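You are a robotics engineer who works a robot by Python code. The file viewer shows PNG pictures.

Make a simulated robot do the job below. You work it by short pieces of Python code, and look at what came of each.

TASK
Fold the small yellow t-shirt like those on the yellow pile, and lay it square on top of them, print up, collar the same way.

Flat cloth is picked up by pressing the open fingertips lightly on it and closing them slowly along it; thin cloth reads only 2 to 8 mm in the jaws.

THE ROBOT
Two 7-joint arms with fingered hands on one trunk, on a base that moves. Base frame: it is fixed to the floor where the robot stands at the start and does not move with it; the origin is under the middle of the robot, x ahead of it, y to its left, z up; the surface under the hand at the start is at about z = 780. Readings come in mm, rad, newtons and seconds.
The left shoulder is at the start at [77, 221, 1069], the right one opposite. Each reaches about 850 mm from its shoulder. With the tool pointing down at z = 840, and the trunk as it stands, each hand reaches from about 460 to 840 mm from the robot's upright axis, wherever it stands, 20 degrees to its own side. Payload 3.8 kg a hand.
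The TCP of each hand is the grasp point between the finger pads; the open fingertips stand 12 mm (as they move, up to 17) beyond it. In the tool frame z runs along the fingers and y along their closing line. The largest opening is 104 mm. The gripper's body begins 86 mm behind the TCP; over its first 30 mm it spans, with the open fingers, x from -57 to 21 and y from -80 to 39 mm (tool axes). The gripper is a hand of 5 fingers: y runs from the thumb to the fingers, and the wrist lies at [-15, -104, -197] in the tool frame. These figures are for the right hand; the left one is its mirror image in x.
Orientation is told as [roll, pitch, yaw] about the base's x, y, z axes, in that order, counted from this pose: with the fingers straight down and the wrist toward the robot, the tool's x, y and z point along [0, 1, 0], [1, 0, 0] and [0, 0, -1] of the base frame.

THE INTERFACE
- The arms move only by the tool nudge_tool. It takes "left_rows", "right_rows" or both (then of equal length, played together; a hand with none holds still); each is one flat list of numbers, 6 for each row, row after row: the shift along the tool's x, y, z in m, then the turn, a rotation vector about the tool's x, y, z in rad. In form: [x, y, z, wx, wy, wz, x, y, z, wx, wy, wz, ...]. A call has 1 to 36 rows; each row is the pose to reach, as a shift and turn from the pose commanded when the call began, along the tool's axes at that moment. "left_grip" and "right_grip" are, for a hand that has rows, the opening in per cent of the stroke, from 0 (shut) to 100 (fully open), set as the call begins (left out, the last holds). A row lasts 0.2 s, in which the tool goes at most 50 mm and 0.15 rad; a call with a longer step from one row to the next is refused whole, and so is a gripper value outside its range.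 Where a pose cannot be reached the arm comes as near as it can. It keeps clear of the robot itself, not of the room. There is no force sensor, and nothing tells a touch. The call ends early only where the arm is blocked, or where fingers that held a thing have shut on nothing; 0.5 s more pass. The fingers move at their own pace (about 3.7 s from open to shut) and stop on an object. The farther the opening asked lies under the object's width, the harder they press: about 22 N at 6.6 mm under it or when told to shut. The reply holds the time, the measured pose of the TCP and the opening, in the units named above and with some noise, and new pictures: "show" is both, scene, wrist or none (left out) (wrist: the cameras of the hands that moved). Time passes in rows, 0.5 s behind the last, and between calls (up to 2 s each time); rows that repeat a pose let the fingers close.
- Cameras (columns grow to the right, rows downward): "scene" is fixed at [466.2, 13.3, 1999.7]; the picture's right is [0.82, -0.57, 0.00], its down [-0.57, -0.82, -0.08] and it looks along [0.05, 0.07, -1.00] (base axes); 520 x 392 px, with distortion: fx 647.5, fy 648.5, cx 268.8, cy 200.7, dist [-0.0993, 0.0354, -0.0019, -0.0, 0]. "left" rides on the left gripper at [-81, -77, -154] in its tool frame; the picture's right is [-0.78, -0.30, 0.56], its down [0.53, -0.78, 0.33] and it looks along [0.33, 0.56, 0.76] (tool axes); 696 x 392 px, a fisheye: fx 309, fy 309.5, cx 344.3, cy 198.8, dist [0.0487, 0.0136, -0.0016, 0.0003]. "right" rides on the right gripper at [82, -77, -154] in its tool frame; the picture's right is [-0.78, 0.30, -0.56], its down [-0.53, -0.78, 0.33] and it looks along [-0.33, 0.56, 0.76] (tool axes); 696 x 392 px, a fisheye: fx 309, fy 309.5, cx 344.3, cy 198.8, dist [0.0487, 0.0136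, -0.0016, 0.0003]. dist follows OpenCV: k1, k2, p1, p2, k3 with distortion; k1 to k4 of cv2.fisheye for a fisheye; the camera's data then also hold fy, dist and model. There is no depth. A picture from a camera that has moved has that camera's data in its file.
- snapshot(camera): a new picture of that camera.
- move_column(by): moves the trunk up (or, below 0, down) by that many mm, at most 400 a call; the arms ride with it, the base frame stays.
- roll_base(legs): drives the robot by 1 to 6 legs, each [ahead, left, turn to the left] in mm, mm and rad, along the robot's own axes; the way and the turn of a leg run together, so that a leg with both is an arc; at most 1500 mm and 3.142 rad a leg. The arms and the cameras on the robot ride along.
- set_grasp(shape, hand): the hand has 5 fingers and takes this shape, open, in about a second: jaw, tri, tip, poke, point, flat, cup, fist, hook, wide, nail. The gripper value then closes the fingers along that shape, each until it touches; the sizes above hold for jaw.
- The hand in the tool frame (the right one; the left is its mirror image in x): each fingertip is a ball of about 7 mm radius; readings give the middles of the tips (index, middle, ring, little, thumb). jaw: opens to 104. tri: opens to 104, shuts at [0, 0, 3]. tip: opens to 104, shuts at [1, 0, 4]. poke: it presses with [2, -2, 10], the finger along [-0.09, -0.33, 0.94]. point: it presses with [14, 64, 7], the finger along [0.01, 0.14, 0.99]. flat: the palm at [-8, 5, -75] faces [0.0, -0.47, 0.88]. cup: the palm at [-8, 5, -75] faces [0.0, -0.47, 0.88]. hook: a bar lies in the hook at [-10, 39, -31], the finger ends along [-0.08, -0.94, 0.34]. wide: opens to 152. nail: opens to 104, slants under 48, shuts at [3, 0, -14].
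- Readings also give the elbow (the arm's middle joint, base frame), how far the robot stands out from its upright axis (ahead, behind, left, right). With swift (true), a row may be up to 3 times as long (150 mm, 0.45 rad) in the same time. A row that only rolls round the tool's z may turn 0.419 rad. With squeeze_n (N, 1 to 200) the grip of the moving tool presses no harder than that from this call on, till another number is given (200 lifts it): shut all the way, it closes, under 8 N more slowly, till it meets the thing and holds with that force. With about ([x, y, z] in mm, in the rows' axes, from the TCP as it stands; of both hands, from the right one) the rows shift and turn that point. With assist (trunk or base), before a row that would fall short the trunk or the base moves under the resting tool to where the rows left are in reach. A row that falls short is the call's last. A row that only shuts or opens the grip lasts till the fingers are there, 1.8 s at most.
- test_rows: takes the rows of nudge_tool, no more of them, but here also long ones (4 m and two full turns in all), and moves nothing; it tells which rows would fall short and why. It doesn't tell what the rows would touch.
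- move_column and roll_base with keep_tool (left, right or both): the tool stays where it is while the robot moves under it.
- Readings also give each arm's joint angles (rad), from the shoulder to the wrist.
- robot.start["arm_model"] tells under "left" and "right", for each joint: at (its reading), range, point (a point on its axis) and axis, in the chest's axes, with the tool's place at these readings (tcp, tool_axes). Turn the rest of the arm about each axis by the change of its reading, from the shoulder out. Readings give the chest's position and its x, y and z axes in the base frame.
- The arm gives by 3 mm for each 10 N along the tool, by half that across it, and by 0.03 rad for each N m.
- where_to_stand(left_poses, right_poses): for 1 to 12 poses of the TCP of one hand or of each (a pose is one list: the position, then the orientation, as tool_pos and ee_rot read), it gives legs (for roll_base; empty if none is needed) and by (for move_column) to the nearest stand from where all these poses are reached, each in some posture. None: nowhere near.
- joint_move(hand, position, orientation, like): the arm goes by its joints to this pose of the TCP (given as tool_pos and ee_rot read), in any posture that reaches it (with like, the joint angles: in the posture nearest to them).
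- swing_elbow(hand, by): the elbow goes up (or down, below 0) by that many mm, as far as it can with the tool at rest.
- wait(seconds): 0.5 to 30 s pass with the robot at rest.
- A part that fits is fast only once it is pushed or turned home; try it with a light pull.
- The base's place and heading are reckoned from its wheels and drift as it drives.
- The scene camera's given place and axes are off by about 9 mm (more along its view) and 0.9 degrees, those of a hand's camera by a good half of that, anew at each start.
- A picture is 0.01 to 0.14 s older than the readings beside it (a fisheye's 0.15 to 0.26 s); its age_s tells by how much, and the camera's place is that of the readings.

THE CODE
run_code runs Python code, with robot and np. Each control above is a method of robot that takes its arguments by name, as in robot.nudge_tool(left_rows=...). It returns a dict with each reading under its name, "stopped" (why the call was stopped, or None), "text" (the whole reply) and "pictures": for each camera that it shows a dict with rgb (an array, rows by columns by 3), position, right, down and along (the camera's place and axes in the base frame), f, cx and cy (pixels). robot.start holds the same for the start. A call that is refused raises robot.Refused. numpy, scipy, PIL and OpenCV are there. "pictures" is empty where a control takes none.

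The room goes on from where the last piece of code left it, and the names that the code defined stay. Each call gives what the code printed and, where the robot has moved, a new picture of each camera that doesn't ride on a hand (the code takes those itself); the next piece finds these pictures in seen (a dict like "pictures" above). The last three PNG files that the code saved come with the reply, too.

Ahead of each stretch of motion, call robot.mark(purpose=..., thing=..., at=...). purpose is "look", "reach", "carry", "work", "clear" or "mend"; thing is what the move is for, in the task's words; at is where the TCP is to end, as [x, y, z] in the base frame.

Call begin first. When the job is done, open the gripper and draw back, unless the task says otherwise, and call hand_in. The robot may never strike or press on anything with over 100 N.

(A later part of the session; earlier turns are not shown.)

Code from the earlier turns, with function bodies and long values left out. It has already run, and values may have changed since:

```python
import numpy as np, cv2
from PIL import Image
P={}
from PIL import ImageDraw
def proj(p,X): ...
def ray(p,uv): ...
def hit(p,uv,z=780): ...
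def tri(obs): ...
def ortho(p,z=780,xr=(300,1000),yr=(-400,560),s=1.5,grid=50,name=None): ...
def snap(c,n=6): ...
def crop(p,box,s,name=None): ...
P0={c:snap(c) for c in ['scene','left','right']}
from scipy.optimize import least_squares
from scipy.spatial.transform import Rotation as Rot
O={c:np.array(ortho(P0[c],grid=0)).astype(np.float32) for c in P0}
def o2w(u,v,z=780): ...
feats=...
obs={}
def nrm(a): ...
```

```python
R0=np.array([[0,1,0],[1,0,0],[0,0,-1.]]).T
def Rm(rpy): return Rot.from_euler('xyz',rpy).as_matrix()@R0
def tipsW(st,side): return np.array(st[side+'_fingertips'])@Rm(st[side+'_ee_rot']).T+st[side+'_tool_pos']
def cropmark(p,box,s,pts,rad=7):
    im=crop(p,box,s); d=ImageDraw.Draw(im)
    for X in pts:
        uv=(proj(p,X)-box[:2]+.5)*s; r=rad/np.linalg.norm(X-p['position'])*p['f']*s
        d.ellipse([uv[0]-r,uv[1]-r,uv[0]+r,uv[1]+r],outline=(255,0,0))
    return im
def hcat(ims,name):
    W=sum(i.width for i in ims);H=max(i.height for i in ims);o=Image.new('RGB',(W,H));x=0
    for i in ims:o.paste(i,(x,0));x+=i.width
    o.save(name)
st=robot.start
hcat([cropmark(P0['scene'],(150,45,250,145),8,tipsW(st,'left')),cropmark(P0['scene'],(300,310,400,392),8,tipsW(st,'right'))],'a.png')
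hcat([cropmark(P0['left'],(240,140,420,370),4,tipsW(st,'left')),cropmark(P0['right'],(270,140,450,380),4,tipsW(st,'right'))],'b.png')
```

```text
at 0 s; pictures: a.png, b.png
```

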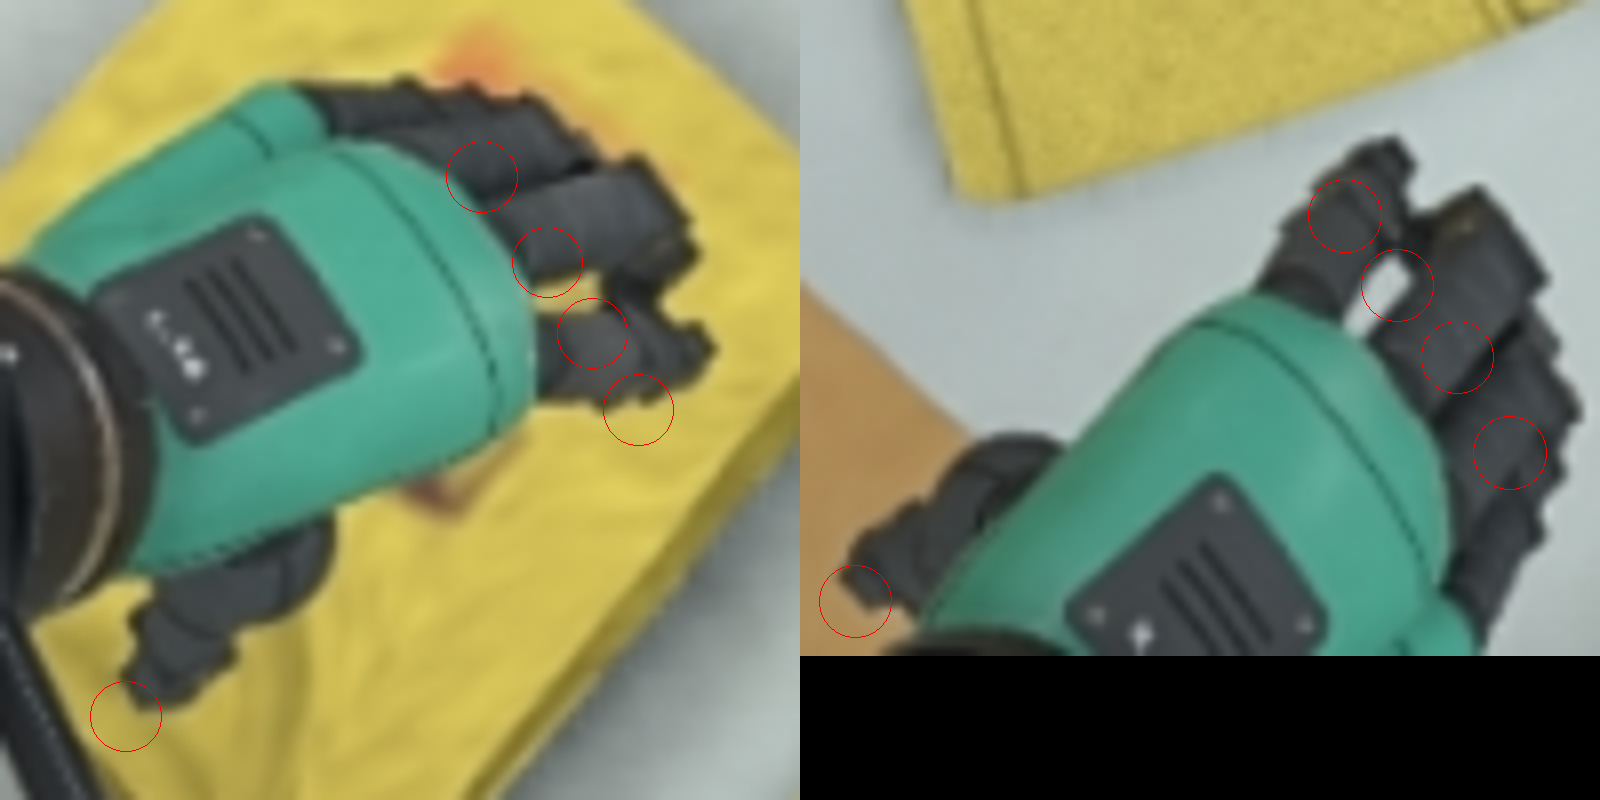

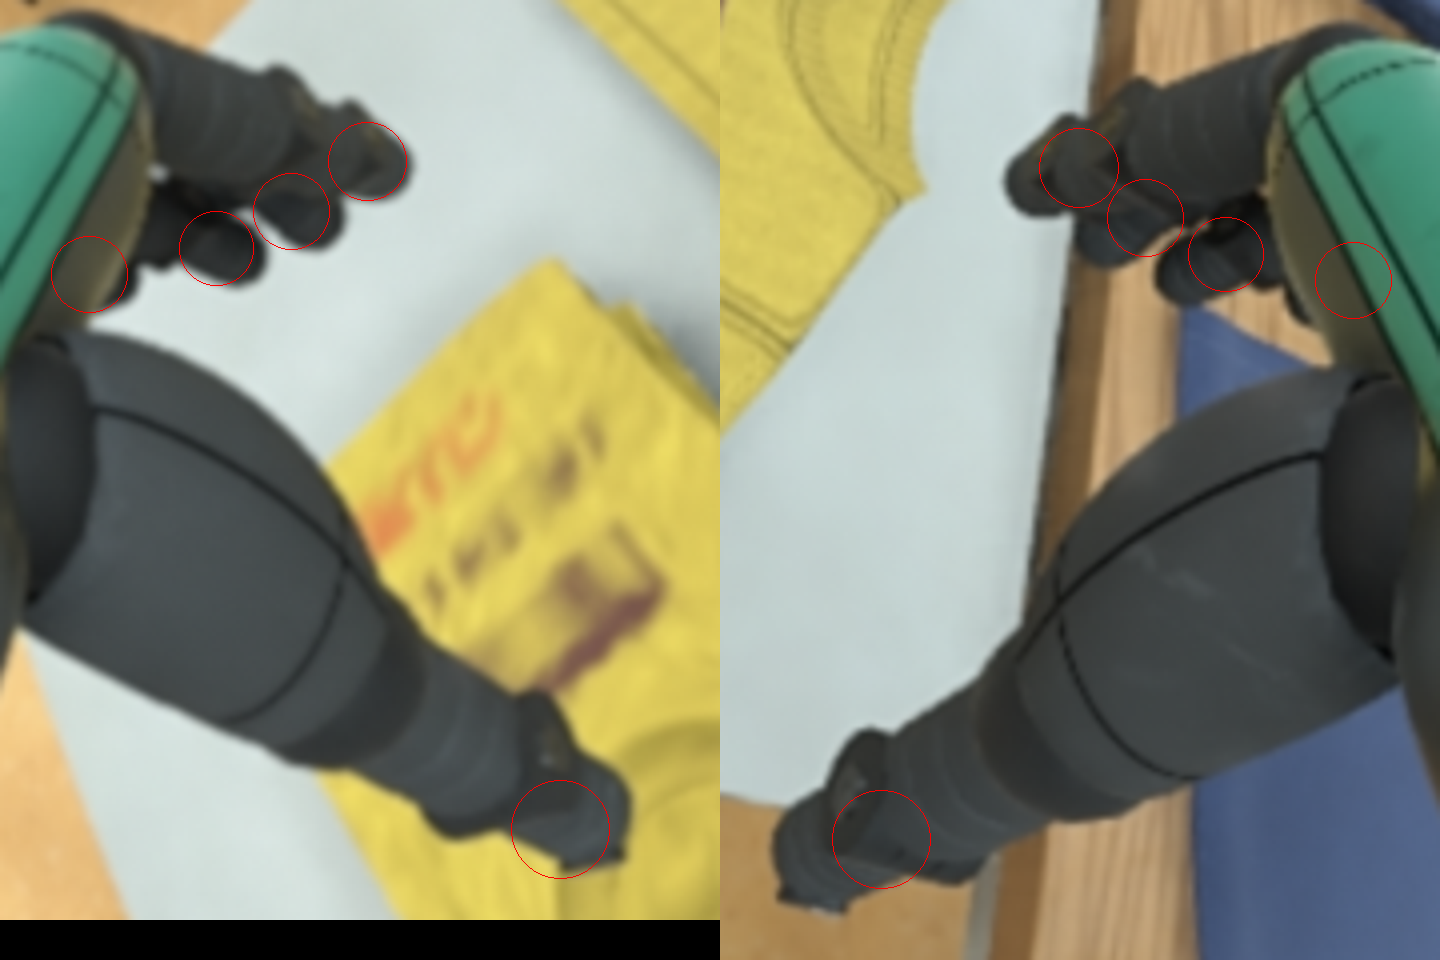

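```python
def corr(p,c):
    q=dict(p); A=np.stack([p['right'],p['down'],p['along']],1)
    A2=A@Rot.from_rotvec(c[3:]).as_matrix()
    q['position']=p['position']+A@c[:3]; q['right'],q['down'],q['along']=A2.T; return q
del obs['hemN']['right']; del obs['shN']['left']
obs['hemN']['right']=np.array([76/7,908/7])-.5
tl=tipsW(st,'left');tr=tipsW(st,'right')
f4=lambda u,v,o,s:np.array([u/s+o[0]-.5,v/s+o[1]-.5])
known=[('left',tl[0],f4(373,164,(240,140),4),1.5),('left',tl[1],f4(303,214,(240,140),4),1.5),('left',tl[2],f4(227,252,(240,140),4),1.5),('left',tl[4],f4(582,822,(240,140),4),2.5),
('right',tr[0],f4(324,180,(270,140),4),1.5),('right',tr[1],f4(393,232,(270,140),4),1.5),('right',tr[2],f4(473,268,(270,140),4),1.5),('right',tr[4],f4(104,858,(270,140),4),2.5),
('scene',tl[4],f4(160,672,(150,45),8),2),('scene',tl[0],f4(672,360,(150,45),8),2.5),('scene',tr[4],f4(80,565,(300,310),8),2),('scene',tr[0],f4(578,172,(300,310),8),2.5)]
names=list(obs); cams=['scene','left','right']
def res(x):
    C={c:corr(P0[c],x[6*i:6*i+6]) for i,c in enumerate(cams)}
    z=x[18]; off={'scene':np.zeros(3),'left':x[19:22],'right':x[22:25]}
    r=[x[0:3]/[5,5,9],x[3:6]/.01,x[6:9]/3,x[9:12]/.007,x[12:15]/3,x[15:18]/.007,[(z-784)/6],x[19:25]/2.2]
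    for i,n in enumerate(names):
        X=np.r_[x[25+2*i:27+2*i],z]
        for c,uv in obs[n].items(): r.append((proj(C[c],X-off[c])-uv)/(.4 if c=='scene' else .7))
    for c,X,uv,s in known: r.append((proj(C[c],X)-uv)/s)
    return np.concatenate(r)
x0=np.r_[np.zeros(18),783,np.zeros(6),np.concatenate([hit(P0['scene'],obs[n]['scene'])[:2] for n in names])]
S=least_squares(res,x0,loss='soft_l1',x_scale='jac'); x=S.x
np.set_printoptions(suppress=True,precision=3,linewidth=150)
print(S.cost,x[:18].reshape(3,6),x[18],x[19:25]); print('sz',np.sqrt(np.linalg.inv(S.jac.T@S.jac)[18,18]))
CC={c:x[6*i:6*i+6] for i,c in enumerate(cams)}
F={n:x[25+2*i:27+2*i] for i,n in enumerate(names)}
for n in F: print(n,F[n].round(1))
C0={c:corr(P0[c],CC[c]) for c in cams}
# pile corner (far right, top)
print(tri([(C0['scene'],np.array([783,228])/3-.5),(C0['left'],f4(392,122,(300,180),5))]))
print(tri([(C0['scene'],np.array([783,228])/3-.5),(C0['left'],f4(392,122,(300,180),5)),(C0['right'],f4(352,0,(0,0),7))]))
crop(P0['scene'],(130,10,280,175),8,'a.png')
```

```text
13.21388950807648 [[-0.288  0.479  2.887 -0.008 -0.006  0.   ]
 [-1.016  0.032 -1.252  0.002 -0.003  0.007]
 [ 4.679  0.002  0.512  0.01   0.006 -0.021]] 775.9338033312386 [ 0.772 -0.513  0.705 -1.133  0.573  0.166]
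sz 4.19155153507127
hemN [464.9 181.2]
hemF [789.  253.5]
pitN [521.7 -73.8]
pitF [847.7  -2.9]
cuffN1 [483.2 -67.2]
cuffN2 [ 445.2 -168.2]
cuffF1 [881.2  21.4]
cuffF2 [955.3 -55.3]
neckN [ 672.6 -234.4]
neckF [ 777.5 -210.4]
comb1 [ 741.9 -107.2]
comb2 [ 662.2 -123.8]
C [711.9 -27.9]
B [657.3 -39.3]
T [638.9 -77.4]
shN [ 580.8 -210.7]
shF [ 852.8 -149.9]
(array([631.888, 286.212, 821.503]), [array([0.5, 0.6]), array([-0.8,  0.6])])
(array([632.676, 286.578, 819.464]), [array([0.7, 0.5]), array([-0.5,  0.8]), array([-0.3, -0.2])])
at 0 s; pictures: a.png
```

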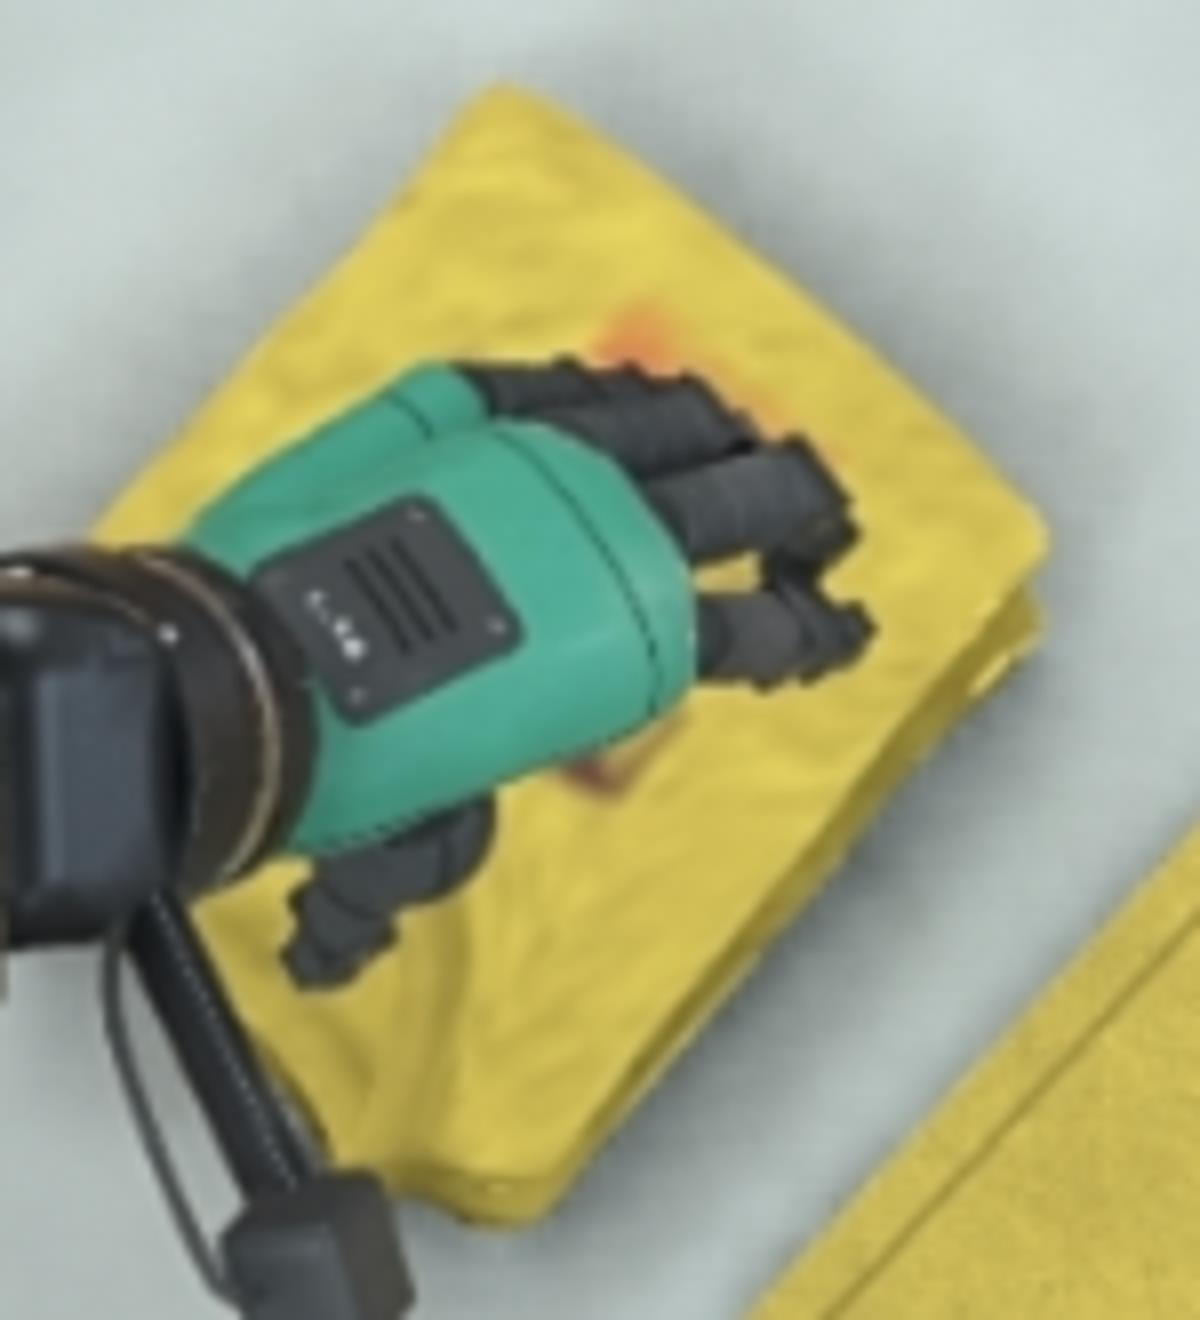

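```python
TH=np.radians(12.56); EA=np.array([np.cos(TH),np.sin(TH),0]); EU=np.array([-np.sin(TH),np.cos(TH),0])
def W(a,u,z): return a*EA+u*EU+np.array([0,0,z])
def T(X): X=np.asarray(X,float); return np.array([X[:2]@EA[:2],X[:2]@EU[:2],X[2] if len(X)>2 else 0])
for n in F: print(n,T(F[n])[:2].round(1))
sc=C0['scene']
for n,uv,z in [('pileFL',f4(500,78,(130,10),8),820),('pileFR',f4(1055,535,(130,10),8),820),('pileNR',f4(535,1200,(130,10),8),812),('pileL',f4(95,535,(130,10),8),818),
  ('tblNL',np.array([115,245])/3,774),('tblN',np.array([950,1080])/3,774),('tblF',np.array([1140,0])/3,774),('tblR',np.array([1225,1170])/3,774),('tblR2',np.array([1558,785])/3,774)]:
    print(n,T(hit(sc,uv,z)).round(1))
for n,uv in [('neck',f4(855,880,(300,180),5)),('sh',f4(905,645,(300,180),5)),('FR',f4(392,122,(300,180),5)),('back',f4(680,950,(300,180),5))]: print(n,T(hit(C0['left'],uv,820)).round(1))
def tortho(p,z=778,ar=(340,960),ur=(-520,400),s=1.6,name=None,grid=50,pts=()):
    A=np.arange(ar[1],ar[0],-1/s); U=np.arange(ur[1],ur[0],-1/s); U,A=np.meshgrid(U,A)
    X=A[...,None]*EA+U[...,None]*EU+np.array([0,0,z])
    uv=proj(p,X).astype(np.float32)
    im=Image.fromarray(cv2.remap(p['rgb'],uv[...,0],uv[...,1],cv2.INTER_CUBIC)); d=ImageDraw.Draw(im,'RGBA')
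    if grid:
        for a in range(int(np.ceil(ar[0]/grid))*grid,int(ar[1])+1,grid):
            v=(ar[1]-a)*s; d.line([(0,v),(im.width,v)],fill=(0,0,255,45)); d.text((2,v+1),str(a),fill=(200,0,0,255))
        for u in range(int(np.ceil(ur[0]/grid))*grid,int(ur[1])+1,grid):
            h=(ur[1]-u)*s; d.line([(h,0),(h,im.height)],fill=(0,0,255,45)); d.text((h+2,2),str(u),fill=(200,0,0,255))
    for q in pts:
        h=(ur[1]-q[1])*s;v=(ar[1]-q[0])*s; d.ellipse([h-4,v-4,h+4,v+4],outline=(255,0,0,255))
    if name: im.save(name)
    return im
tortho(C0['scene'],name='a.png'); tortho(C0['right'],ar=(200,1100),ur=(-900,200),s=1.2,name='b.png')
# own kinematics
AM=robot.start['arm_model']
def fk(side,q):
    m=AM[side]; R=np.eye(3); t=np.zeros(3); pts=[]
    for i in range(7):
        p=np.array(m['point'][i]); a=np.array(m['axis'][i]); a=a/np.linalg.norm(a)
        pts.append(R@p+t)
        Ri=Rot.from_rotvec(a*(q[i]-m['at'][i])).as_matrix()
        t=t+R@(p-Ri@p); R=R@Ri
    return R@np.array(m['tcp'])+t,R@np.array(m['tool_axes']).T,pts
def Rt(yaw,tilt=0,roll=0):
    # yaw (deg, to the table), tilt>0: fingers point forward
    return Rot.from_euler('z',TH+np.radians(yaw)).as_matrix()@Rot.from_euler('y',-np.radians(tilt)).as_matrix()@Rot.from_euler('x',np.radians(roll)).as_matrix()@R0
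CHP=np.array(st['chest position']); CHR=np.array(st['chest axes']).T
print(CHR, CHR@fk('left',AM['left']['at'])[0]+CHP)
```

```text
hemN [493.2  75.8]
hemF [825.2  75.9]
pitN [ 493.1 -185.4]
pitF [ 826.8 -187.1]
cuffN1 [ 457.  -170.7]
cuffN2 [ 397.9 -261. ]
cuffF1 [ 864.7 -170.8]
cuffF2 [ 920.4 -261.7]
neckN [ 605.5 -375.1]
neckF [ 713.2 -374.4]
comb1 [ 700.9 -266. ]
comb2 [ 619.4 -264.9]
C [ 688.8 -182. ]
B [ 633.1 -181.3]
T [ 606.8 -214.5]
shN [ 521.1 -331.9]
shF [ 799.8 -331.8]
pileFL [672.8 312.  820. ]
pileFR [679.3 141.3 820. ]
pileNR [484.6 126.3 812. ]
pileL [529.5 308.1 818. ]
tblNL [389.  467.5 774. ]
tblN [ 359.9 -289.4  774. ]
tblF [957.7  82.1 774. ]
tblR [ 433.7 -455.3  774. ]
tblR2 [ 755.7 -453.6  774. ]
neck [460. 164. 820.]
sh [492.5 125.  820. ]
FR [679.7 140.8 820. ]
back [470.2 204.5 820. ]
[[ 0.972  0.     0.234]
 [ 0.     1.     0.   ]
 [-0.234  0.     0.972]] [ 499.466  258.3   1006.686]
at 0 s; pictures: a.png, b.png
```

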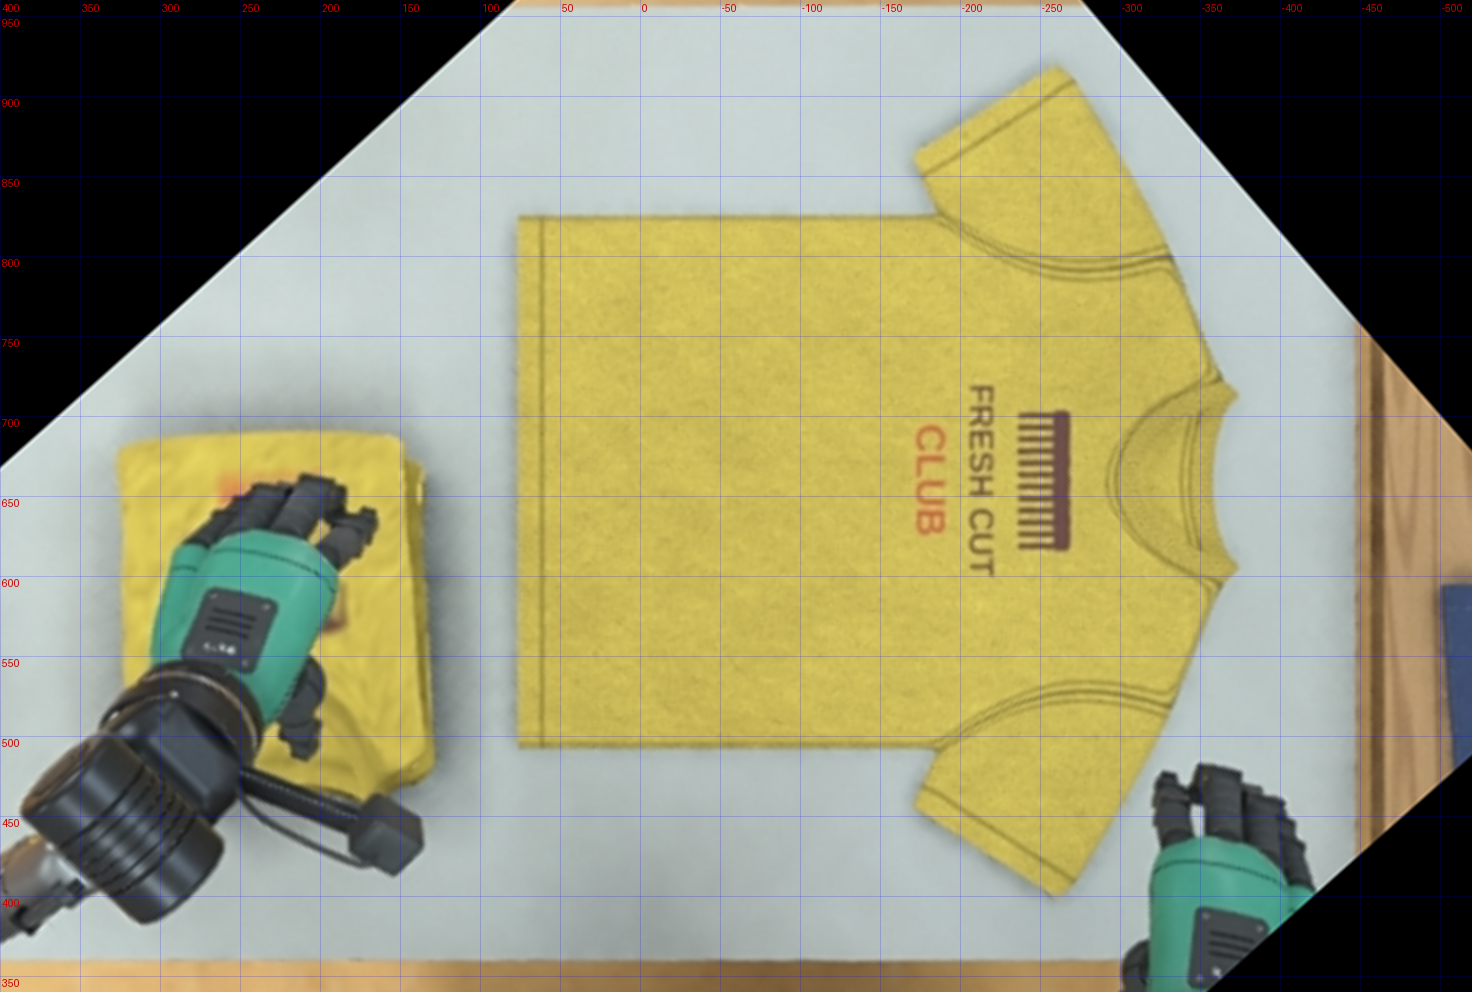

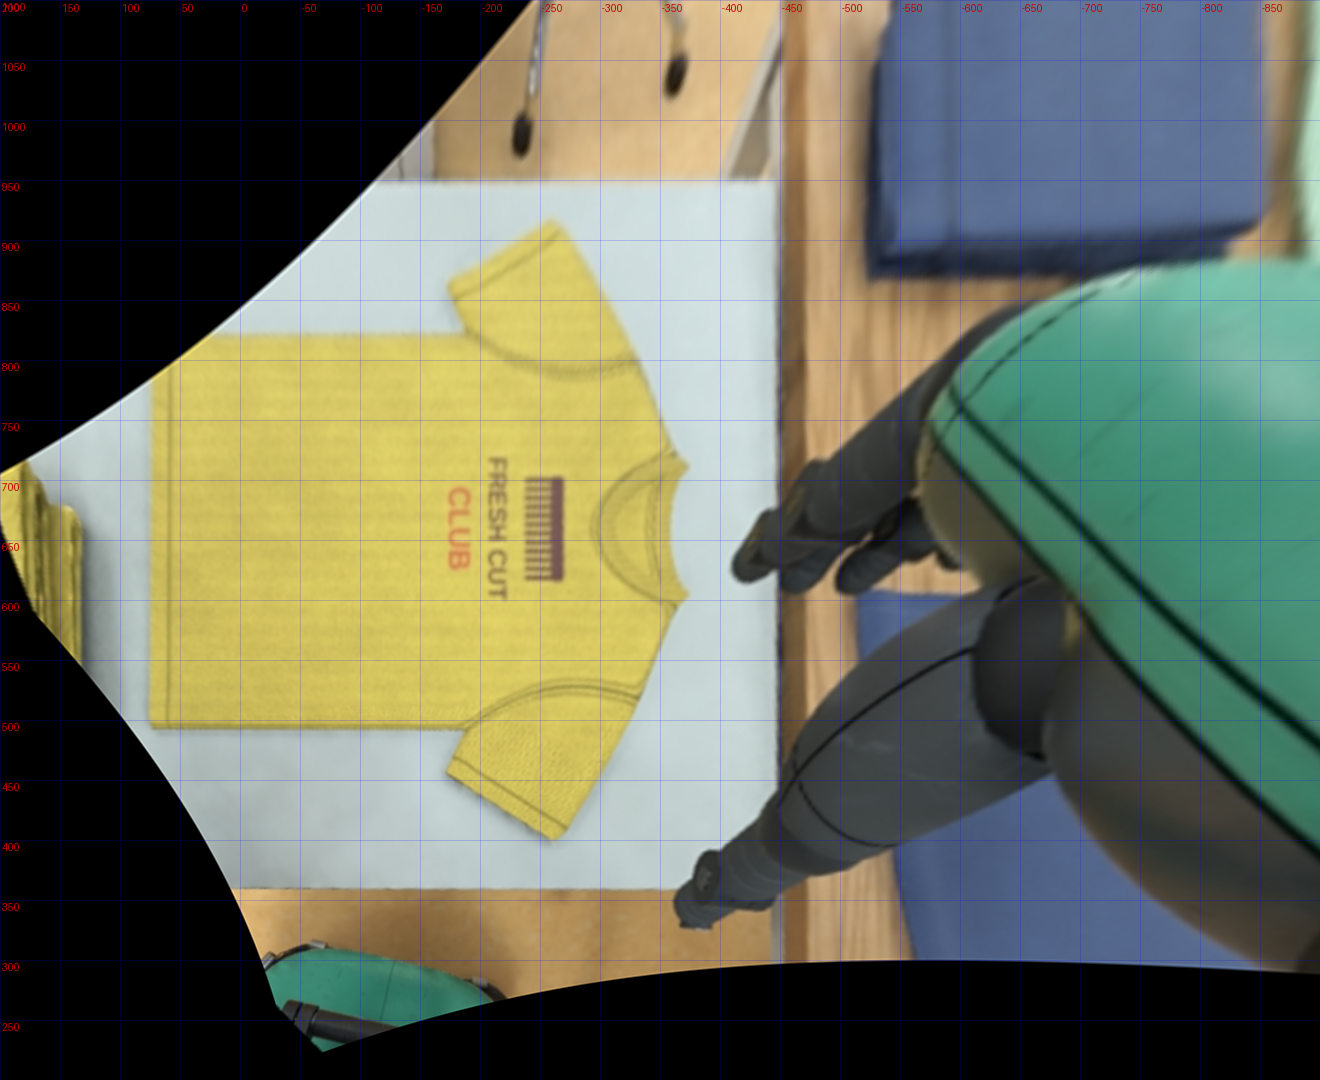

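```python
def ik(side,X,R,base=(0,0,0),dz=0,seeds=6,q0=None):
    # base: x,y,heading in the base frame
    Rb=Rot.from_euler('z',base[2]).as_matrix(); cp=Rb@CHP+np.array([base[0],base[1],dz]); cr=Rb@CHR
    Xc=cr.T@(X-cp); Rc=cr.T@R; m=AM[side]; lo,hi=np.array(m['range']).T
    at=np.array(m['at']); ref=at if q0 is None else q0
    def f(q):
        p,r,_=fk(side,q)
        mar=np.maximum(0,.3-np.minimum(q-lo,hi-q))
        return np.r_[(p-Xc),200*Rot.from_matrix(r@Rc.T).as_rotvec(),.15*(q-ref),3*mar]
    s=least_squares(f,np.clip(ref,lo+.01,hi-.01),bounds=(lo,hi),max_nfev=60)
    q=s.x; p,r,pts=fk(side,q)
    return dict(q=q,err=np.linalg.norm(s.fun[:6]),mar=np.minimum(q-lo,hi-q).min(),elbow=cr@pts[3]+cp)
def show(side,a,u,z,yaw,tilt=0,base=(0,0,0),dz=0):
    b=np.r_[W(base[0],base[1],0)[:2],np.radians(base[2])]
    r=ik(side,W(a,u,z),Rt(yaw,tilt),b,dz)
    print(side[0],(a,u,z,yaw,tilt),base,'err %.1f mar %.2f'%(r['err'],r['mar']),r['q'].round(2),T(r['elbow']).round())
print('step1')
for s,u in(('left',50),('right',-328)):
    show(s,745,u,790,0); show(s,800,u,1150,0,35); show(s,450,u,800,0,30); show(s,470,u,800,0,30)
print('step2')
show('left',700,50,790,0);show('right',790,-240,790,0);show('left',560,50,810,0,30);show('right',470,-240,810,0,30)
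print('step3')
for b in [(0,0,0),(0,0,-20),(0,100,-20)]:
    show('left',610,55,790,-80,0,b);show('right',480,55,790,80,0,b);show('right',480,55,790,-60,0,b);show('right',480,55,790,0,0,b)
    show('left',610,-340,800,-80,0,b);show('right',480,-340,800,80,0,b);show('right',480,-340,800,-60,0,b);show('left',610,-340,800,-110,0,b)
print('step4')
for b in [(0,0,0),(0,150,0),(0,200,10)]:
    show('left',490,285,850,-25,25,b);show('right',490,150,850,30,25,b);show('left',690,295,1060,-25,25,b);show('right',690,160,1060,30,25,b)
```

```text
step1
l (745, 50, 790, 0, 0) (0, 0, 0) err 0.0 mar 0.73 [ 1.23  0.48 -0.83  1.23  0.51 -1.28  0.73] [379. 260. 940.]
l (800, 50, 1150, 0, 35) (0, 0, 0) err 0.0 mar 0.75 [ 1.74  0.51 -0.88  1.3   0.4  -1.26  0.74] [ 410.  262. 1070.]
l (450, 50, 800, 0, 30) (0, 0, 0) err 4.8 mar 0.00 [ 0.19  0.7  -0.79  2.51 -0.66 -1.49  1.16] [171. 365. 832.]
l (470, 50, 800, 0, 30) (0, 0, 0) err 0.0 mar 0.02 [ 0.76  0.96 -1.23  2.49 -0.39 -1.64  1.5 ] [273. 394. 909.]
r (745, -328, 790, 0, 0) (0, 0, 0) err 4.5 mar 0.16 [ 1.63  0.05 -1.1   0.19  1.16 -0.82 -0.13] [ 313. -284. 1030.]
r (800, -328, 1150, 0, 35) (0, 0, 0) err 0.0 mar 0.52 [ 1.99  0.24 -1.14  0.55  1.15 -0.71  0.1 ] [ 294. -336. 1134.]
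r (450, -328, 800, 0, 30) (0, 0, 0) err 0.0 mar 0.18 [ 1.18  1.47 -1.48  2.33 -0.2  -0.67  1.6 ] [  12. -524. 1037.]
r (470, -328, 800, 0, 30) (0, 0, 0) err 0.0 mar 0.24 [ 1.15  1.41 -1.42  2.28 -0.14 -0.67  1.55] [  27. -523. 1027.]
step2
l (700, 50, 790, 0, 0) (0, 0, 0) err 0.0 mar 0.64 [ 1.15  0.58 -0.84  1.48  0.51 -1.36  0.84] [363. 291. 928.]
r (790, -240, 790, 0, 0) (0, 0, 0) err 31.0 mar 0.16 [ 1.59 -0.11 -0.81  0.19  0.72 -0.75  0.06] [ 317. -242. 1027.]
l (560, 50, 810, 0, 30) (0, 0, 0) err 0.0 mar 0.24 [ 0.84  0.92 -1.07  2.28 -0.2  -1.45  1.42] [291. 384. 916.]
r (470, -240, 810, 0, 30) (0, 0, 0) err 0.0 mar 0.15 [ 1.17  1.18 -1.44  2.36 -0.11 -0.98  1.48] [  81. -510.  990.]
step3
l (610, 55, 790, -80, 0) (0, 0, 0) err 0.0 mar 0.76 [ 1.11  0.8  -0.8   1.51  1.51 -1.25 -0.73] [341. 351. 945.]
r (480, 55, 790, 80, 0) (0, 0, 0) err 0.0 mar 0.59 [ 1.38  0.18 -1.31  1.51  1.38 -1.11 -0.41] [ 284. -316.  955.]
r (480, 55, 790, -60, 0) (0, 0, 0) err 0.0 mar 0.05 [ 1.83 -0.35 -1.85  1.22  1.25 -1.79  2.39] [ 312. -165. 1067.]
r (480, 55, 790, 0, 0) (0, 0, 0) err 0.0 mar 0.46 [ 1.53  0.06 -1.58  1.72  0.65 -1.51  1.45] [ 305. -282.  988.]
l (610, -340, 800, -80, 0) (0, 0, 0) err 22.1 mar 0.00 [ 1.67 -0.4  -1.57  0.21  1.9  -0.85 -0.72] [ 341.    6. 1034.]
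r (480, -340, 800, 80, 0) (0, 0, 0) err 0.0 mar 0.65 [ 1.36  0.96 -1.14  1.45  1.92 -1.36 -1.24] [ 150. -489.  998.]
r (480, -340, 800, -60, 0) (0, 0, 0) err 0.0 mar 0.29 [ 1.56  0.9  -1.5   1.96  0.77 -1.71  1.86] [ 175. -481. 1021.]
l (610, -340, 800, -110, 0) (0, 0, 0) err 54.1 mar 0.02 [ 1.67 -0.38 -1.58  0.19  2.13 -1.02 -1.3 ] [ 345.   11. 1035.]
l (610, 55, 790, -80, 0) (0, 0, -20) err 0.0 mar 0.71 [ 0.9   1.56 -0.89  1.81  1.96 -0.84 -0.79] [ 367.  374. 1060.]
r (480, 55, 790, 80, 0) (0, 0, -20) err 0.0 mar 0.09 [ 1.55 -0.32 -1.54  1.06  1.71 -1.02 -0.71] [ 229. -267. 1003.]
r (480, 55, 790, -60, 0) (0, 0, -20) err 61.5 mar 0.00 [ 1.43 -0.4  -1.57  1.37  0.65 -1.79  2.11] [ 224. -237.  976.]
r (480, 55, 790, 0, 0) (0, 0, -20) err 0.0 mar 0.05 [ 1.45 -0.35 -1.58  1.4   0.62 -1.39  1.22] [ 224. -252.  978.]
l (610, -340, 800, -80, 0) (0, 0, -20) err 0.0 mar 0.66 [ 1.35  0.26 -0.89  1.    1.09 -1.13 -0.33] [437.  45. 960.]
r (480, -340, 800, 80, 0) (0, 0, -20) err 0.0 mar 0.54 [ 1.53  0.31 -1.26  0.95  1.86 -1.47 -1.39] [ 148. -429.  999.]
r (480, -340, 800, -60, 0) (0, 0, -20) err 0.0 mar 0.34 [ 1.55  0.35 -1.47  1.6   0.69 -1.67  1.68] [ 139. -437. 1000.]
l (610, -340, 800, -110, 0) (0, 0, -20) err 0.0 mar 0.30 [ 1.56  0.01 -0.8   0.34  1.37 -1.3  -1.2 ] [ 417.  -26. 1020.]
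l (610, 55, 790, -80, 0) (0, 100, -20) err 0.0 mar 0.74 [ 0.79  1.16 -0.59  1.77  1.52 -1.06 -0.48] [401. 417. 971.]
r (480, 55, 790, 80, 0) (0, 100, -20) err 0.0 mar 0.31 [ 1.36 -0.09 -1.26  1.22  1.48 -1.25 -0.8 ] [ 198. -223.  954.]
r (480, 55, 790, -60, 0) (0, 100, -20) err 3.7 mar 0.00 [ 1.49 -0.4  -1.57  1.24  0.68 -1.89  2.01] [ 228. -140.  991.]
r (480, 55, 790, 0, 0) (0, 100, -20) err 0.0 mar 0.35 [ 1.53 -0.05 -1.58  1.63  0.7  -1.32  1.18] [ 204. -241.  989.]
l (610, -340, 800, -80, 0) (0, 100, -20) err 15.0 mar 0.16 [ 1.59 -0.22 -0.61  0.19  0.9  -0.92 -0.61] [ 376.   26. 1034.]
r (480, -340, 800, 80, 0) (0, 100, -20) err 0.2 mar 0.20 [ 1.63  0.08 -1.11  0.24  1.72 -1.68 -1.82] [ 192. -283. 1032.]
r (480, -340, 800, -60, 0) (0, 100, -20) err 0.0 mar 0.50 [ 1.54  0.51 -1.43  1.51  0.7  -1.51  1.49] [ 104. -366. 1004.]
l (610, -340, 800, -110, 0) (0, 100, -20) err 45.3 mar 0.16 [ 1.65 -0.14 -1.28  0.19  1.82 -1.02 -1.19] [ 385.   34. 1034.]
step4
l (490, 285, 850, -25, 25) (0, 0, 0) err 0.0 mar 0.13 [ 0.81  2.21 -1.22  2.38  1.76  0.25 -0.13] [ 104.  460. 1203.]
r (490, 150, 850, 30, 25) (0, 0, 0) err 0.0 mar 0.45 [ 1.49  0.05 -1.58  1.81  0.27 -1.11  1.23] [ 302. -279.  978.]
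l (690, 295, 1060, -25, 25) (0, 0, 0) err 0.0 mar 0.88 [ 0.99  1.31 -0.23  1.63  1.47 -1.04 -0.08] [ 260.  456. 1029.]
r (690, 160, 1060, 30, 25) (0, 0, 0) err 0.0 mar 0.04 [ 2.05 -0.36 -1.5   0.67  1.32 -0.72  0.47] [ 304. -160. 1135.]
l (490, 285, 850, -25, 25) (0, 150, 0) err 17.0 mar 0.00 [ 0.13  2.06 -0.4   2.51 -0.25 -0.55  2.12] [ 220.  597. 1193.]
r (490, 150, 850, 30, 25) (0, 150, 0) err 0.0 mar 0.38 [ 1.37  0.56 -1.44  2.13  0.33 -0.96  1.03] [ 233. -261.  961.]
l (690, 295, 1060, -25, 25) (0, 150, 0) err 0.0 mar 0.71 [ 1.26  1.04 -0.51  1.8   1.07 -1.16  0.31] [ 324.  554. 1008.]
r (690, 160, 1060, 30, 25) (0, 150, 0) err 0.0 mar 0.51 [ 1.83  0.11 -1.21  1.17  1.1  -0.88  0.37] [ 312. -150. 1087.]
l (490, 285, 850, -25, 25) (0, 200, 10) err 0.0 mar 0.06 [ 0.72  1.1  -0.79  2.46  0.3  -0.97  0.95] [186. 665. 946.]
r (490, 150, 850, 30, 25) (0, 200, 10) err 0.0 mar 0.17 [ 1.28  0.98 -1.34  2.34  0.33 -0.9   1.06] [ 221. -258.  981.]
l (690, 295, 1060, -25, 25) (0, 200, 10) err 0.0 mar 0.82 [ 1.46  0.63 -0.72  1.64  0.9  -1.18  0.34] [ 333.  564. 1007.]
r (690, 160, 1060, 30, 25) (0, 200, 10) err 0.0 mar 0.92 [ 1.77  0.52 -1.15  1.47  1.1  -0.95  0.41] [ 328. -158. 1071.]
at 0 s; pictures: none, as the robot has not moved
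```

```python
def rpy(R): return Rot.from_matrix(R@R0.T).as_euler('xyz')
def pose(a,u,z,yaw=0,tilt=0): return [float(v) for v in np.r_[W(a,u,z),rpy(Rt(yaw,tilt))]]
L=[pose(745,50,790),pose(800,50,1150,0,35),pose(470,50,800,0,30),pose(700,50,790)]
Rr=[pose(745,-328,790),pose(800,-328,1150,0,35),pose(470,-328,800,0,30),pose(790,-240,790)]
print(robot.where_to_stand(left_poses=L,right_poses=Rr)['text'])
for b in [(20,-100,12.56),(0,-100,0),(30,-60,0),(40,-100,-5)]:
    print(b)
    for s,u in(('left',50),('right',-328)):
        show(s,745,u,790,0,0,b); show(s,800,u,1150,0,35,b); show(s,470,u,800,0,25,b)
    show('right',790,-240,790,0,0,b);show('right',470,-240,810,0,25,b)
crop(P0['scene'],(0,200,280,392),5,'a.png'); crop(P0['right'],(0,270,200,392),6,'b.png')
```

```text
legs: [[150.0, 0.0, 0.0], [0.0, 0.0, 0.262]]
by: 100.0
(20, -100, 12.56)
l (745, 50, 790, 0, 0) (20, -100, 12.56) err 0.0 mar 0.77 [ 1.26  0.37 -0.84  1.15  0.57 -1.21  0.55] [347. 206. 941.]
l (800, 50, 1150, 0, 35) (20, -100, 12.56) err 0.0 mar 0.79 [ 1.71  0.39 -0.8   1.24  0.47 -1.16  0.58] [ 376.  213. 1063.]
l (470, 50, 800, 0, 25) (20, -100, 12.56) err 6.2 mar 0.00 [ 0.29  0.91 -0.67  2.51 -0.23 -1.28  1.12] [129. 340. 877.]
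r (745, -328, 790, 0, 0) (20, -100, 12.56) err 0.0 mar 1.01 [ 1.49  0.64 -1.28  1.17  0.96 -1.    0.6 ] [ 338. -472.  999.]
r (800, -328, 1150, 0, 35) (20, -100, 12.56) err 0.0 mar 1.03 [ 1.89  0.66 -1.14  1.26  0.79 -0.98  0.63] [ 341. -480. 1103.]
r (470, -328, 800, 0, 25) (20, -100, 12.56) err 11.5 mar 0.00 [-0.17  1.14 -0.14  2.51 -0.06 -0.97  1.18] [  75. -585.  943.]
r (790, -240, 790, 0, 0) (20, -100, 12.56) err 0.0 mar 0.66 [ 1.52  0.26 -1.18  0.76  0.85 -1.    0.53] [ 377. -370.  998.]
r (470, -240, 810, 0, 25) (20, -100, 12.56) err 8.9 mar 0.00 [ 0.42  0.91 -0.78  2.51 -0.2  -1.36  1.15] [ 153. -539.  881.]
(0, -100, 0)
l (745, 50, 790, 0, 0) (0, -100, 0) err 0.0 mar 0.80 [ 1.18  0.72 -0.81  1.33  0.67 -1.2   0.64] [357. 228. 948.]
l (800, 50, 1150, 0, 35) (0, -100, 0) err 0.0 mar 0.81 [ 1.66  0.73 -0.77  1.4   0.53 -1.2   0.61] [ 388.  224. 1057.]
l (470, 50, 800, 0, 25) (0, -100, 0) err 31.0 mar 0.00 [-0.24  0.35 -0.08  2.51 -0.31 -1.06  0.62] [ 47. 216. 811.]
r (745, -328, 790, 0, 0) (0, -100, 0) err 0.0 mar 0.37 [ 1.57 -0.01 -1.07  0.41  0.91 -0.9   0.19] [ 313. -366. 1014.]
r (800, -328, 1150, 0, 35) (0, -100, 0) err 0.0 mar 0.56 [ 2.    0.16 -1.25  0.7   0.97 -0.76  0.45] [ 301. -413. 1136.]
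r (470, -328, 800, 0, 25) (0, -100, 0) err 0.0 mar 0.17 [ 1.15  1.12 -1.39  2.34  0.03 -1.03  1.37] [  95. -603.  980.]
r (790, -240, 790, 0, 0) (0, -100, 0) err 34.3 mar 0.14 [ 1.58 -0.26 -0.79  0.19  0.55 -0.75  0.26] [ 315. -298. 1027.]
r (470, -240, 810, 0, 25) (0, -100, 0) err 0.0 mar 0.19 [ 1.31  0.82 -1.55  2.32  0.02 -1.31  1.45] [ 176. -562.  965.]
(30, -60, 0)
l (745, 50, 790, 0, 0) (30, -60, 0) err 0.0 mar 0.72 [ 1.14  0.71 -0.82  1.47  0.61 -1.28  0.76] [384. 265. 939.]
l (800, 50, 1150, 0, 35) (30, -60, 0) err 0.0 mar 0.70 [ 1.65  0.71 -0.79  1.53  0.48 -1.31  0.71] [ 421.  257. 1054.]
l (470, 50, 800, 0, 25) (30, -60, 0) err 39.1 mar 0.00 [-0.09  0.57 -0.48  2.51 -0.64 -1.34  0.99] [131. 295. 822.]
r (745, -328, 790, 0, 0) (30, -60, 0) err 0.0 mar 0.68 [ 1.5   0.27 -1.17  0.83  0.94 -0.97  0.33] [ 317. -404.  993.]
r (800, -328, 1150, 0, 35) (30, -60, 0) err 0.0 mar 0.77 [ 1.96  0.37 -1.21  0.97  0.94 -0.82  0.49] [ 311. -429. 1122.]
r (470, -328, 800, 0, 25) (30, -60, 0) err 0.0 mar 0.09 [ 1.17  1.33 -1.45  2.42 -0.01 -0.9   1.44] [  77. -580. 1014.]
r (790, -240, 790, 0, 0) (30, -60, 0) err 9.1 mar 0.16 [ 1.59 -0.2  -0.83  0.19  0.67 -0.83  0.17] [ 347. -275. 1029.]
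r (470, -240, 810, 0, 25) (30, -60, 0) err 0.0 mar 0.07 [ 1.24  1.02 -1.52  2.45 -0.02 -1.24  1.44] [ 154. -553.  975.]
(40, -100, -5)
l (745, 50, 790, 0, 0) (40, -100, -5) err 0.0 mar 0.79 [ 1.02  1.   -0.77  1.63  0.73 -1.22  0.81] [383. 269. 960.]
l (800, 50, 1150, 0, 35) (40, -100, -5) err 0.0 mar 0.68 [ 1.53  0.94 -0.64  1.68  0.56 -1.33  0.67] [ 425.  247. 1041.]
l (470, 50, 800, 0, 25) (40, -100, -5) err 67.2 mar 0.00 [-0.59  0.5  -0.13  2.51 -0.91 -0.89  1.25] [ 59. 270. 874.]
r (745, -328, 790, 0, 0) (40, -100, -5) err 0.0 mar 0.48 [ 1.52  0.08 -1.2   0.74  0.91 -0.97  0.37] [ 319. -414.  996.]
r (800, -328, 1150, 0, 35) (40, -100, -5) err 0.0 mar 0.56 [ 1.94  0.16 -1.14  0.9   0.84 -0.85  0.52] [ 316. -440. 1120.]
r (470, -328, 800, 0, 25) (40, -100, -5) err 0.0 mar 0.11 [ 1.19  1.09 -1.47  2.41 -0.01 -1.05  1.38] [ 100. -607.  978.]
r (790, -240, 790, 0, 0) (40, -100, -5) err 19.6 mar 0.08 [ 1.65 -0.32 -1.51  0.19  1.24 -0.75  0.31] [ 335. -298. 1028.]
r (470, -240, 810, 0, 25) (40, -100, -5) err 0.0 mar 0.13 [ 1.31  0.76 -1.61  2.38 -0.02 -1.35  1.45] [ 186. -567.  958.]
at 0 s; pictures: scene, a.png, b.png
```

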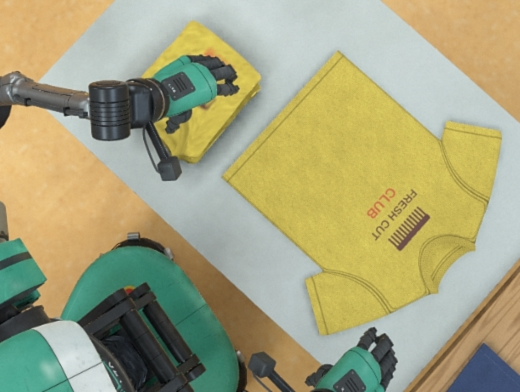

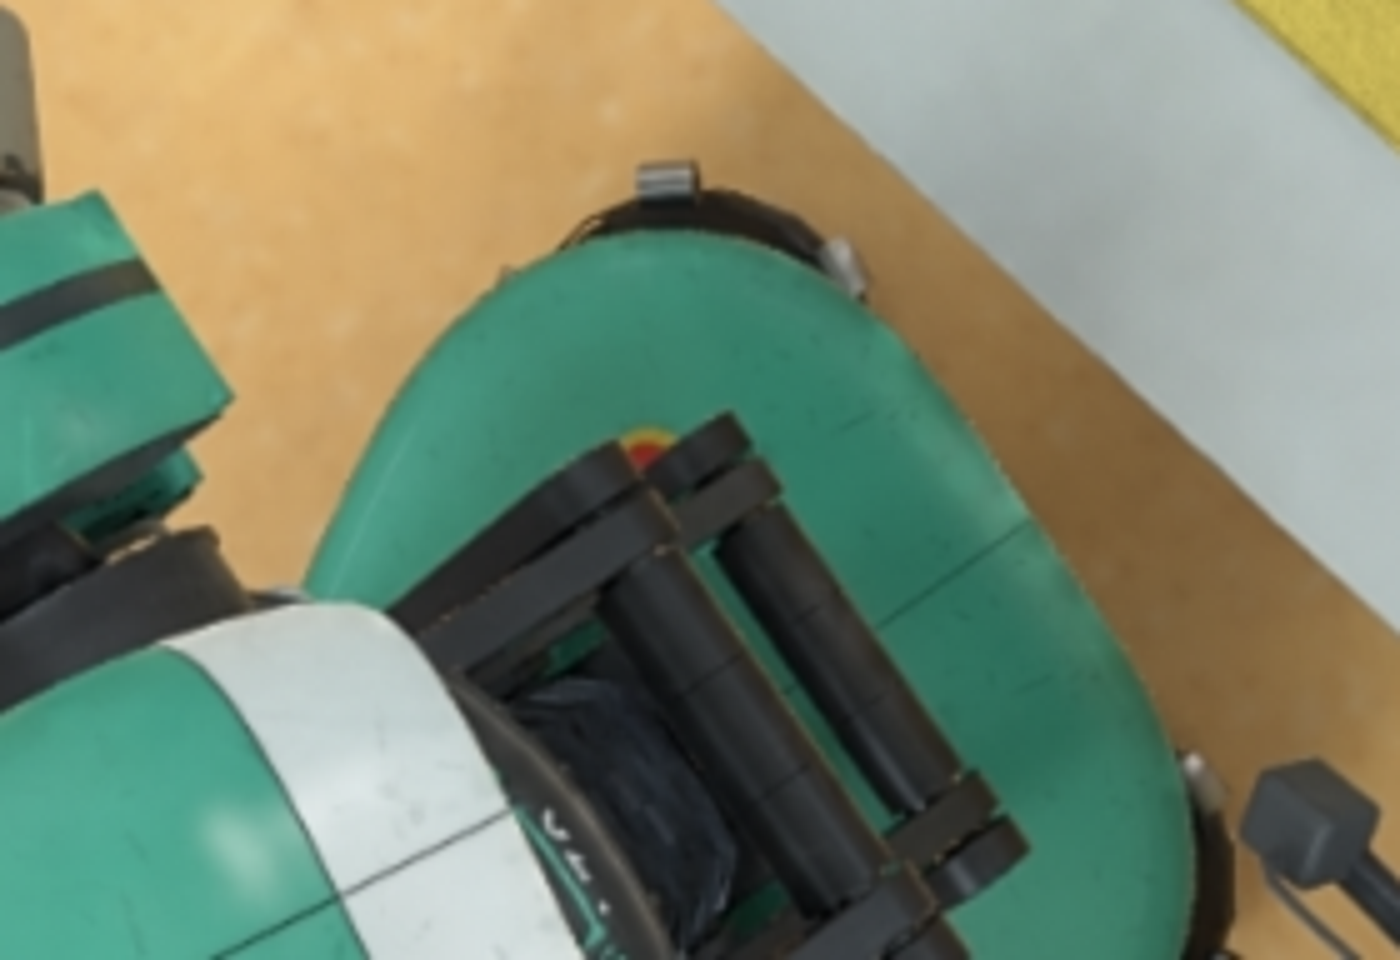

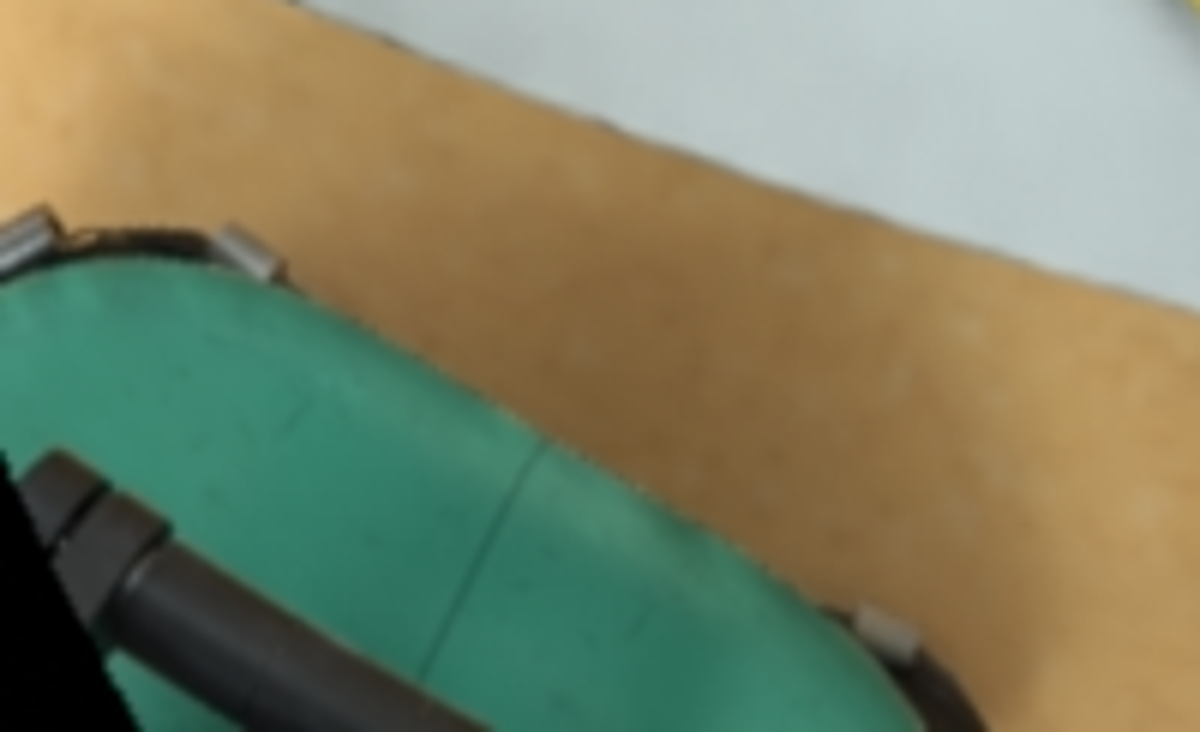

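```python
print('blue corner',T(tri([(C0['scene'],np.array([1452,1030])/3),(C0['right'],np.array([772,433])/2)])[0]))
from scipy.spatial.transform import Slerp, RotationSpline
from scipy.interpolate import CubicSpline, PchipInterpolator
CMD={}
def sync(r,sides=('left','right')):
    for s in sides: CMD[s]=(np.array(r[s+'_tool_pos'],float),Rm(r[s+'_ee_rot']))
def rows_of(side,poses):
    p0,Q0=CMD[side]; out=[]
    for p,Q in poses: out+=list(Q0.T@(p-p0)/1000)+list(Rot.from_matrix(Q0.T@Q).as_rotvec())
    return [float(v) for v in out]
def ytr(R):
    M=Rot.from_euler('z',-TH).as_matrix()@R@R0.T
    y,p,r=Rot.from_matrix(M).as_euler('ZYX',degrees=True); return np.array([y,-p,r])
def cur(side): return np.r_[T(CMD[side][0]),ytr(CMD[side][1])]
def full(w): w=list(w); return np.array(w+[0]*(6-len(w)),float)
def path(side,wps,n,ts=None,ease=True):
    K=np.array([cur(side)]+[full(w) for w in wps])
    if ts is None:
        d=np.linalg.norm(np.diff(K[:,:3],axis=0),axis=1)+3*np.linalg.norm(np.diff(K[:,3:],axis=0),axis=1)+1e-3
        ts=np.r_[0,np.cumsum(d)]/d.sum()
    else: ts=np.r_[0,ts]
    t=np.arange(1,n+1)/n
    if ease: t=.5*t+.5*(1-np.cos(np.pi*t))/2
    V=PchipInterpolator(ts,K)(t)
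    return [(W(*v[:3]),Rt(*v[3:])) for v in V]
def status(r):
    if r['stopped']: print('STOPPED',r['stopped'])
    for s in('left','right'):
        print(s,'at',T(r[s+'_tool_pos']).round(1),ytr(Rm(r[s+'_ee_rot'])).round(1),'cmd',cur(s).round(1),'gap',r[s+'_finger_gap'],'elbow',T(r[s+'_elbow']).round(),'\n   tips',np.array(r[s+'_fingertips'])[[0,1,2,4]].tolist(),'q',r[s+'_joint angles'])
    print('t',r['time_s'],'base',r['robot x, y, heading'],'chest',r['chest position'])
LOG=[]
def go(L=None,R=None,lg=None,rg=None,test=False,**kw):
    global last
    a={}
    if L is not None: a['left_rows']=rows_of('left',L)
    if R is not None: a['right_rows']=rows_of('right',R)
    if test:
        print(robot.test_rows(**a)['text']); return
    if lg is not None: a['left_grip']=lg
    if rg is not None: a['right_grip']=rg
    r=robot.nudge_tool(**a,**kw); last=r; LOG.append(r)
    if L is not None: CMD['left']=L[-1]
    if R is not None: CMD['right']=R[-1]
    status(r); return r
def leg_to(r,a,u,hd):
    x,y,h=r['robot x, y, heading']; d=W(a,u,0)[:2]-[x,y]; th=TH+np.radians(hd)-h
    c,s=np.cos(h+th/2),np.sin(h+th/2); k=1 if abs(th)<1e-6 else (th/2)/np.sin(th/2)
    return [float(k*(c*d[0]+s*d[1])),float(k*(-s*d[0]+c*d[1])),float(th)]
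robot.mark(purpose='reach',thing='small yellow t-shirt',at=[float(v) for v in W(745,50,790)])
lg=leg_to(robot.start,10,-110,0); print(lg)
last=robot.roll_base(legs=[lg]); sync(last); status(last)
P1={c:snap(c) for c in cams}
C1={c:corr(P1[c],CC[c]) for c in cams}
tortho(C1['scene'],name='a.png',pts=[T(F[n]) for n in F]);tortho(C1['left'],name='b.png',pts=[T(F[n]) for n in F]);tortho(C1['right'],name='c.png',pts=[T(F[n]) for n in F])
```

```text
blue corner [ 591.024 -496.154  800.706]
[22.593371894043056, -107.75077680651553, 0.2172133540504878]
left at [ 511.9  148.  1006.1] [-0.4 -0.3 -0.2] cmd [ 511.9  148.  1006.1   -0.4   -0.3   -0.2] gap 103.7 elbow [ 225.  368. 1022.] 
   tips [[-6.6, 57.9, 3.4], [11.3, 59.1, 3.5], [27.2, 59.6, -0.1], [0.3, -58.8, 2.4]] q [1.293, 1.119, -0.55, 2.14, 1.178, -1.714, 0.754]
right at [ 469.6 -289.3 1020.7] [-0.6 -0.3  0. ] cmd [ 469.6 -289.3 1020.7   -0.6   -0.3    0. ] gap 103.7 elbow [ 244. -578. 1082.] 
   tips [[6.0, 58.0, 2.5], [-10.6, 58.7, 3.6], [-27.4, 60.0, -0.2], [-0.3, -58.8, 2.1]] q [1.792, 1.091, -1.035, 2.271, 1.311, -1.71, 1.091]
t 1.8 base [35.9, -105.5, 0.217] chest [71.6, -95.1, 1078.5]
at 2 s; pictures: scene, a.png, b.png, c.png
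```

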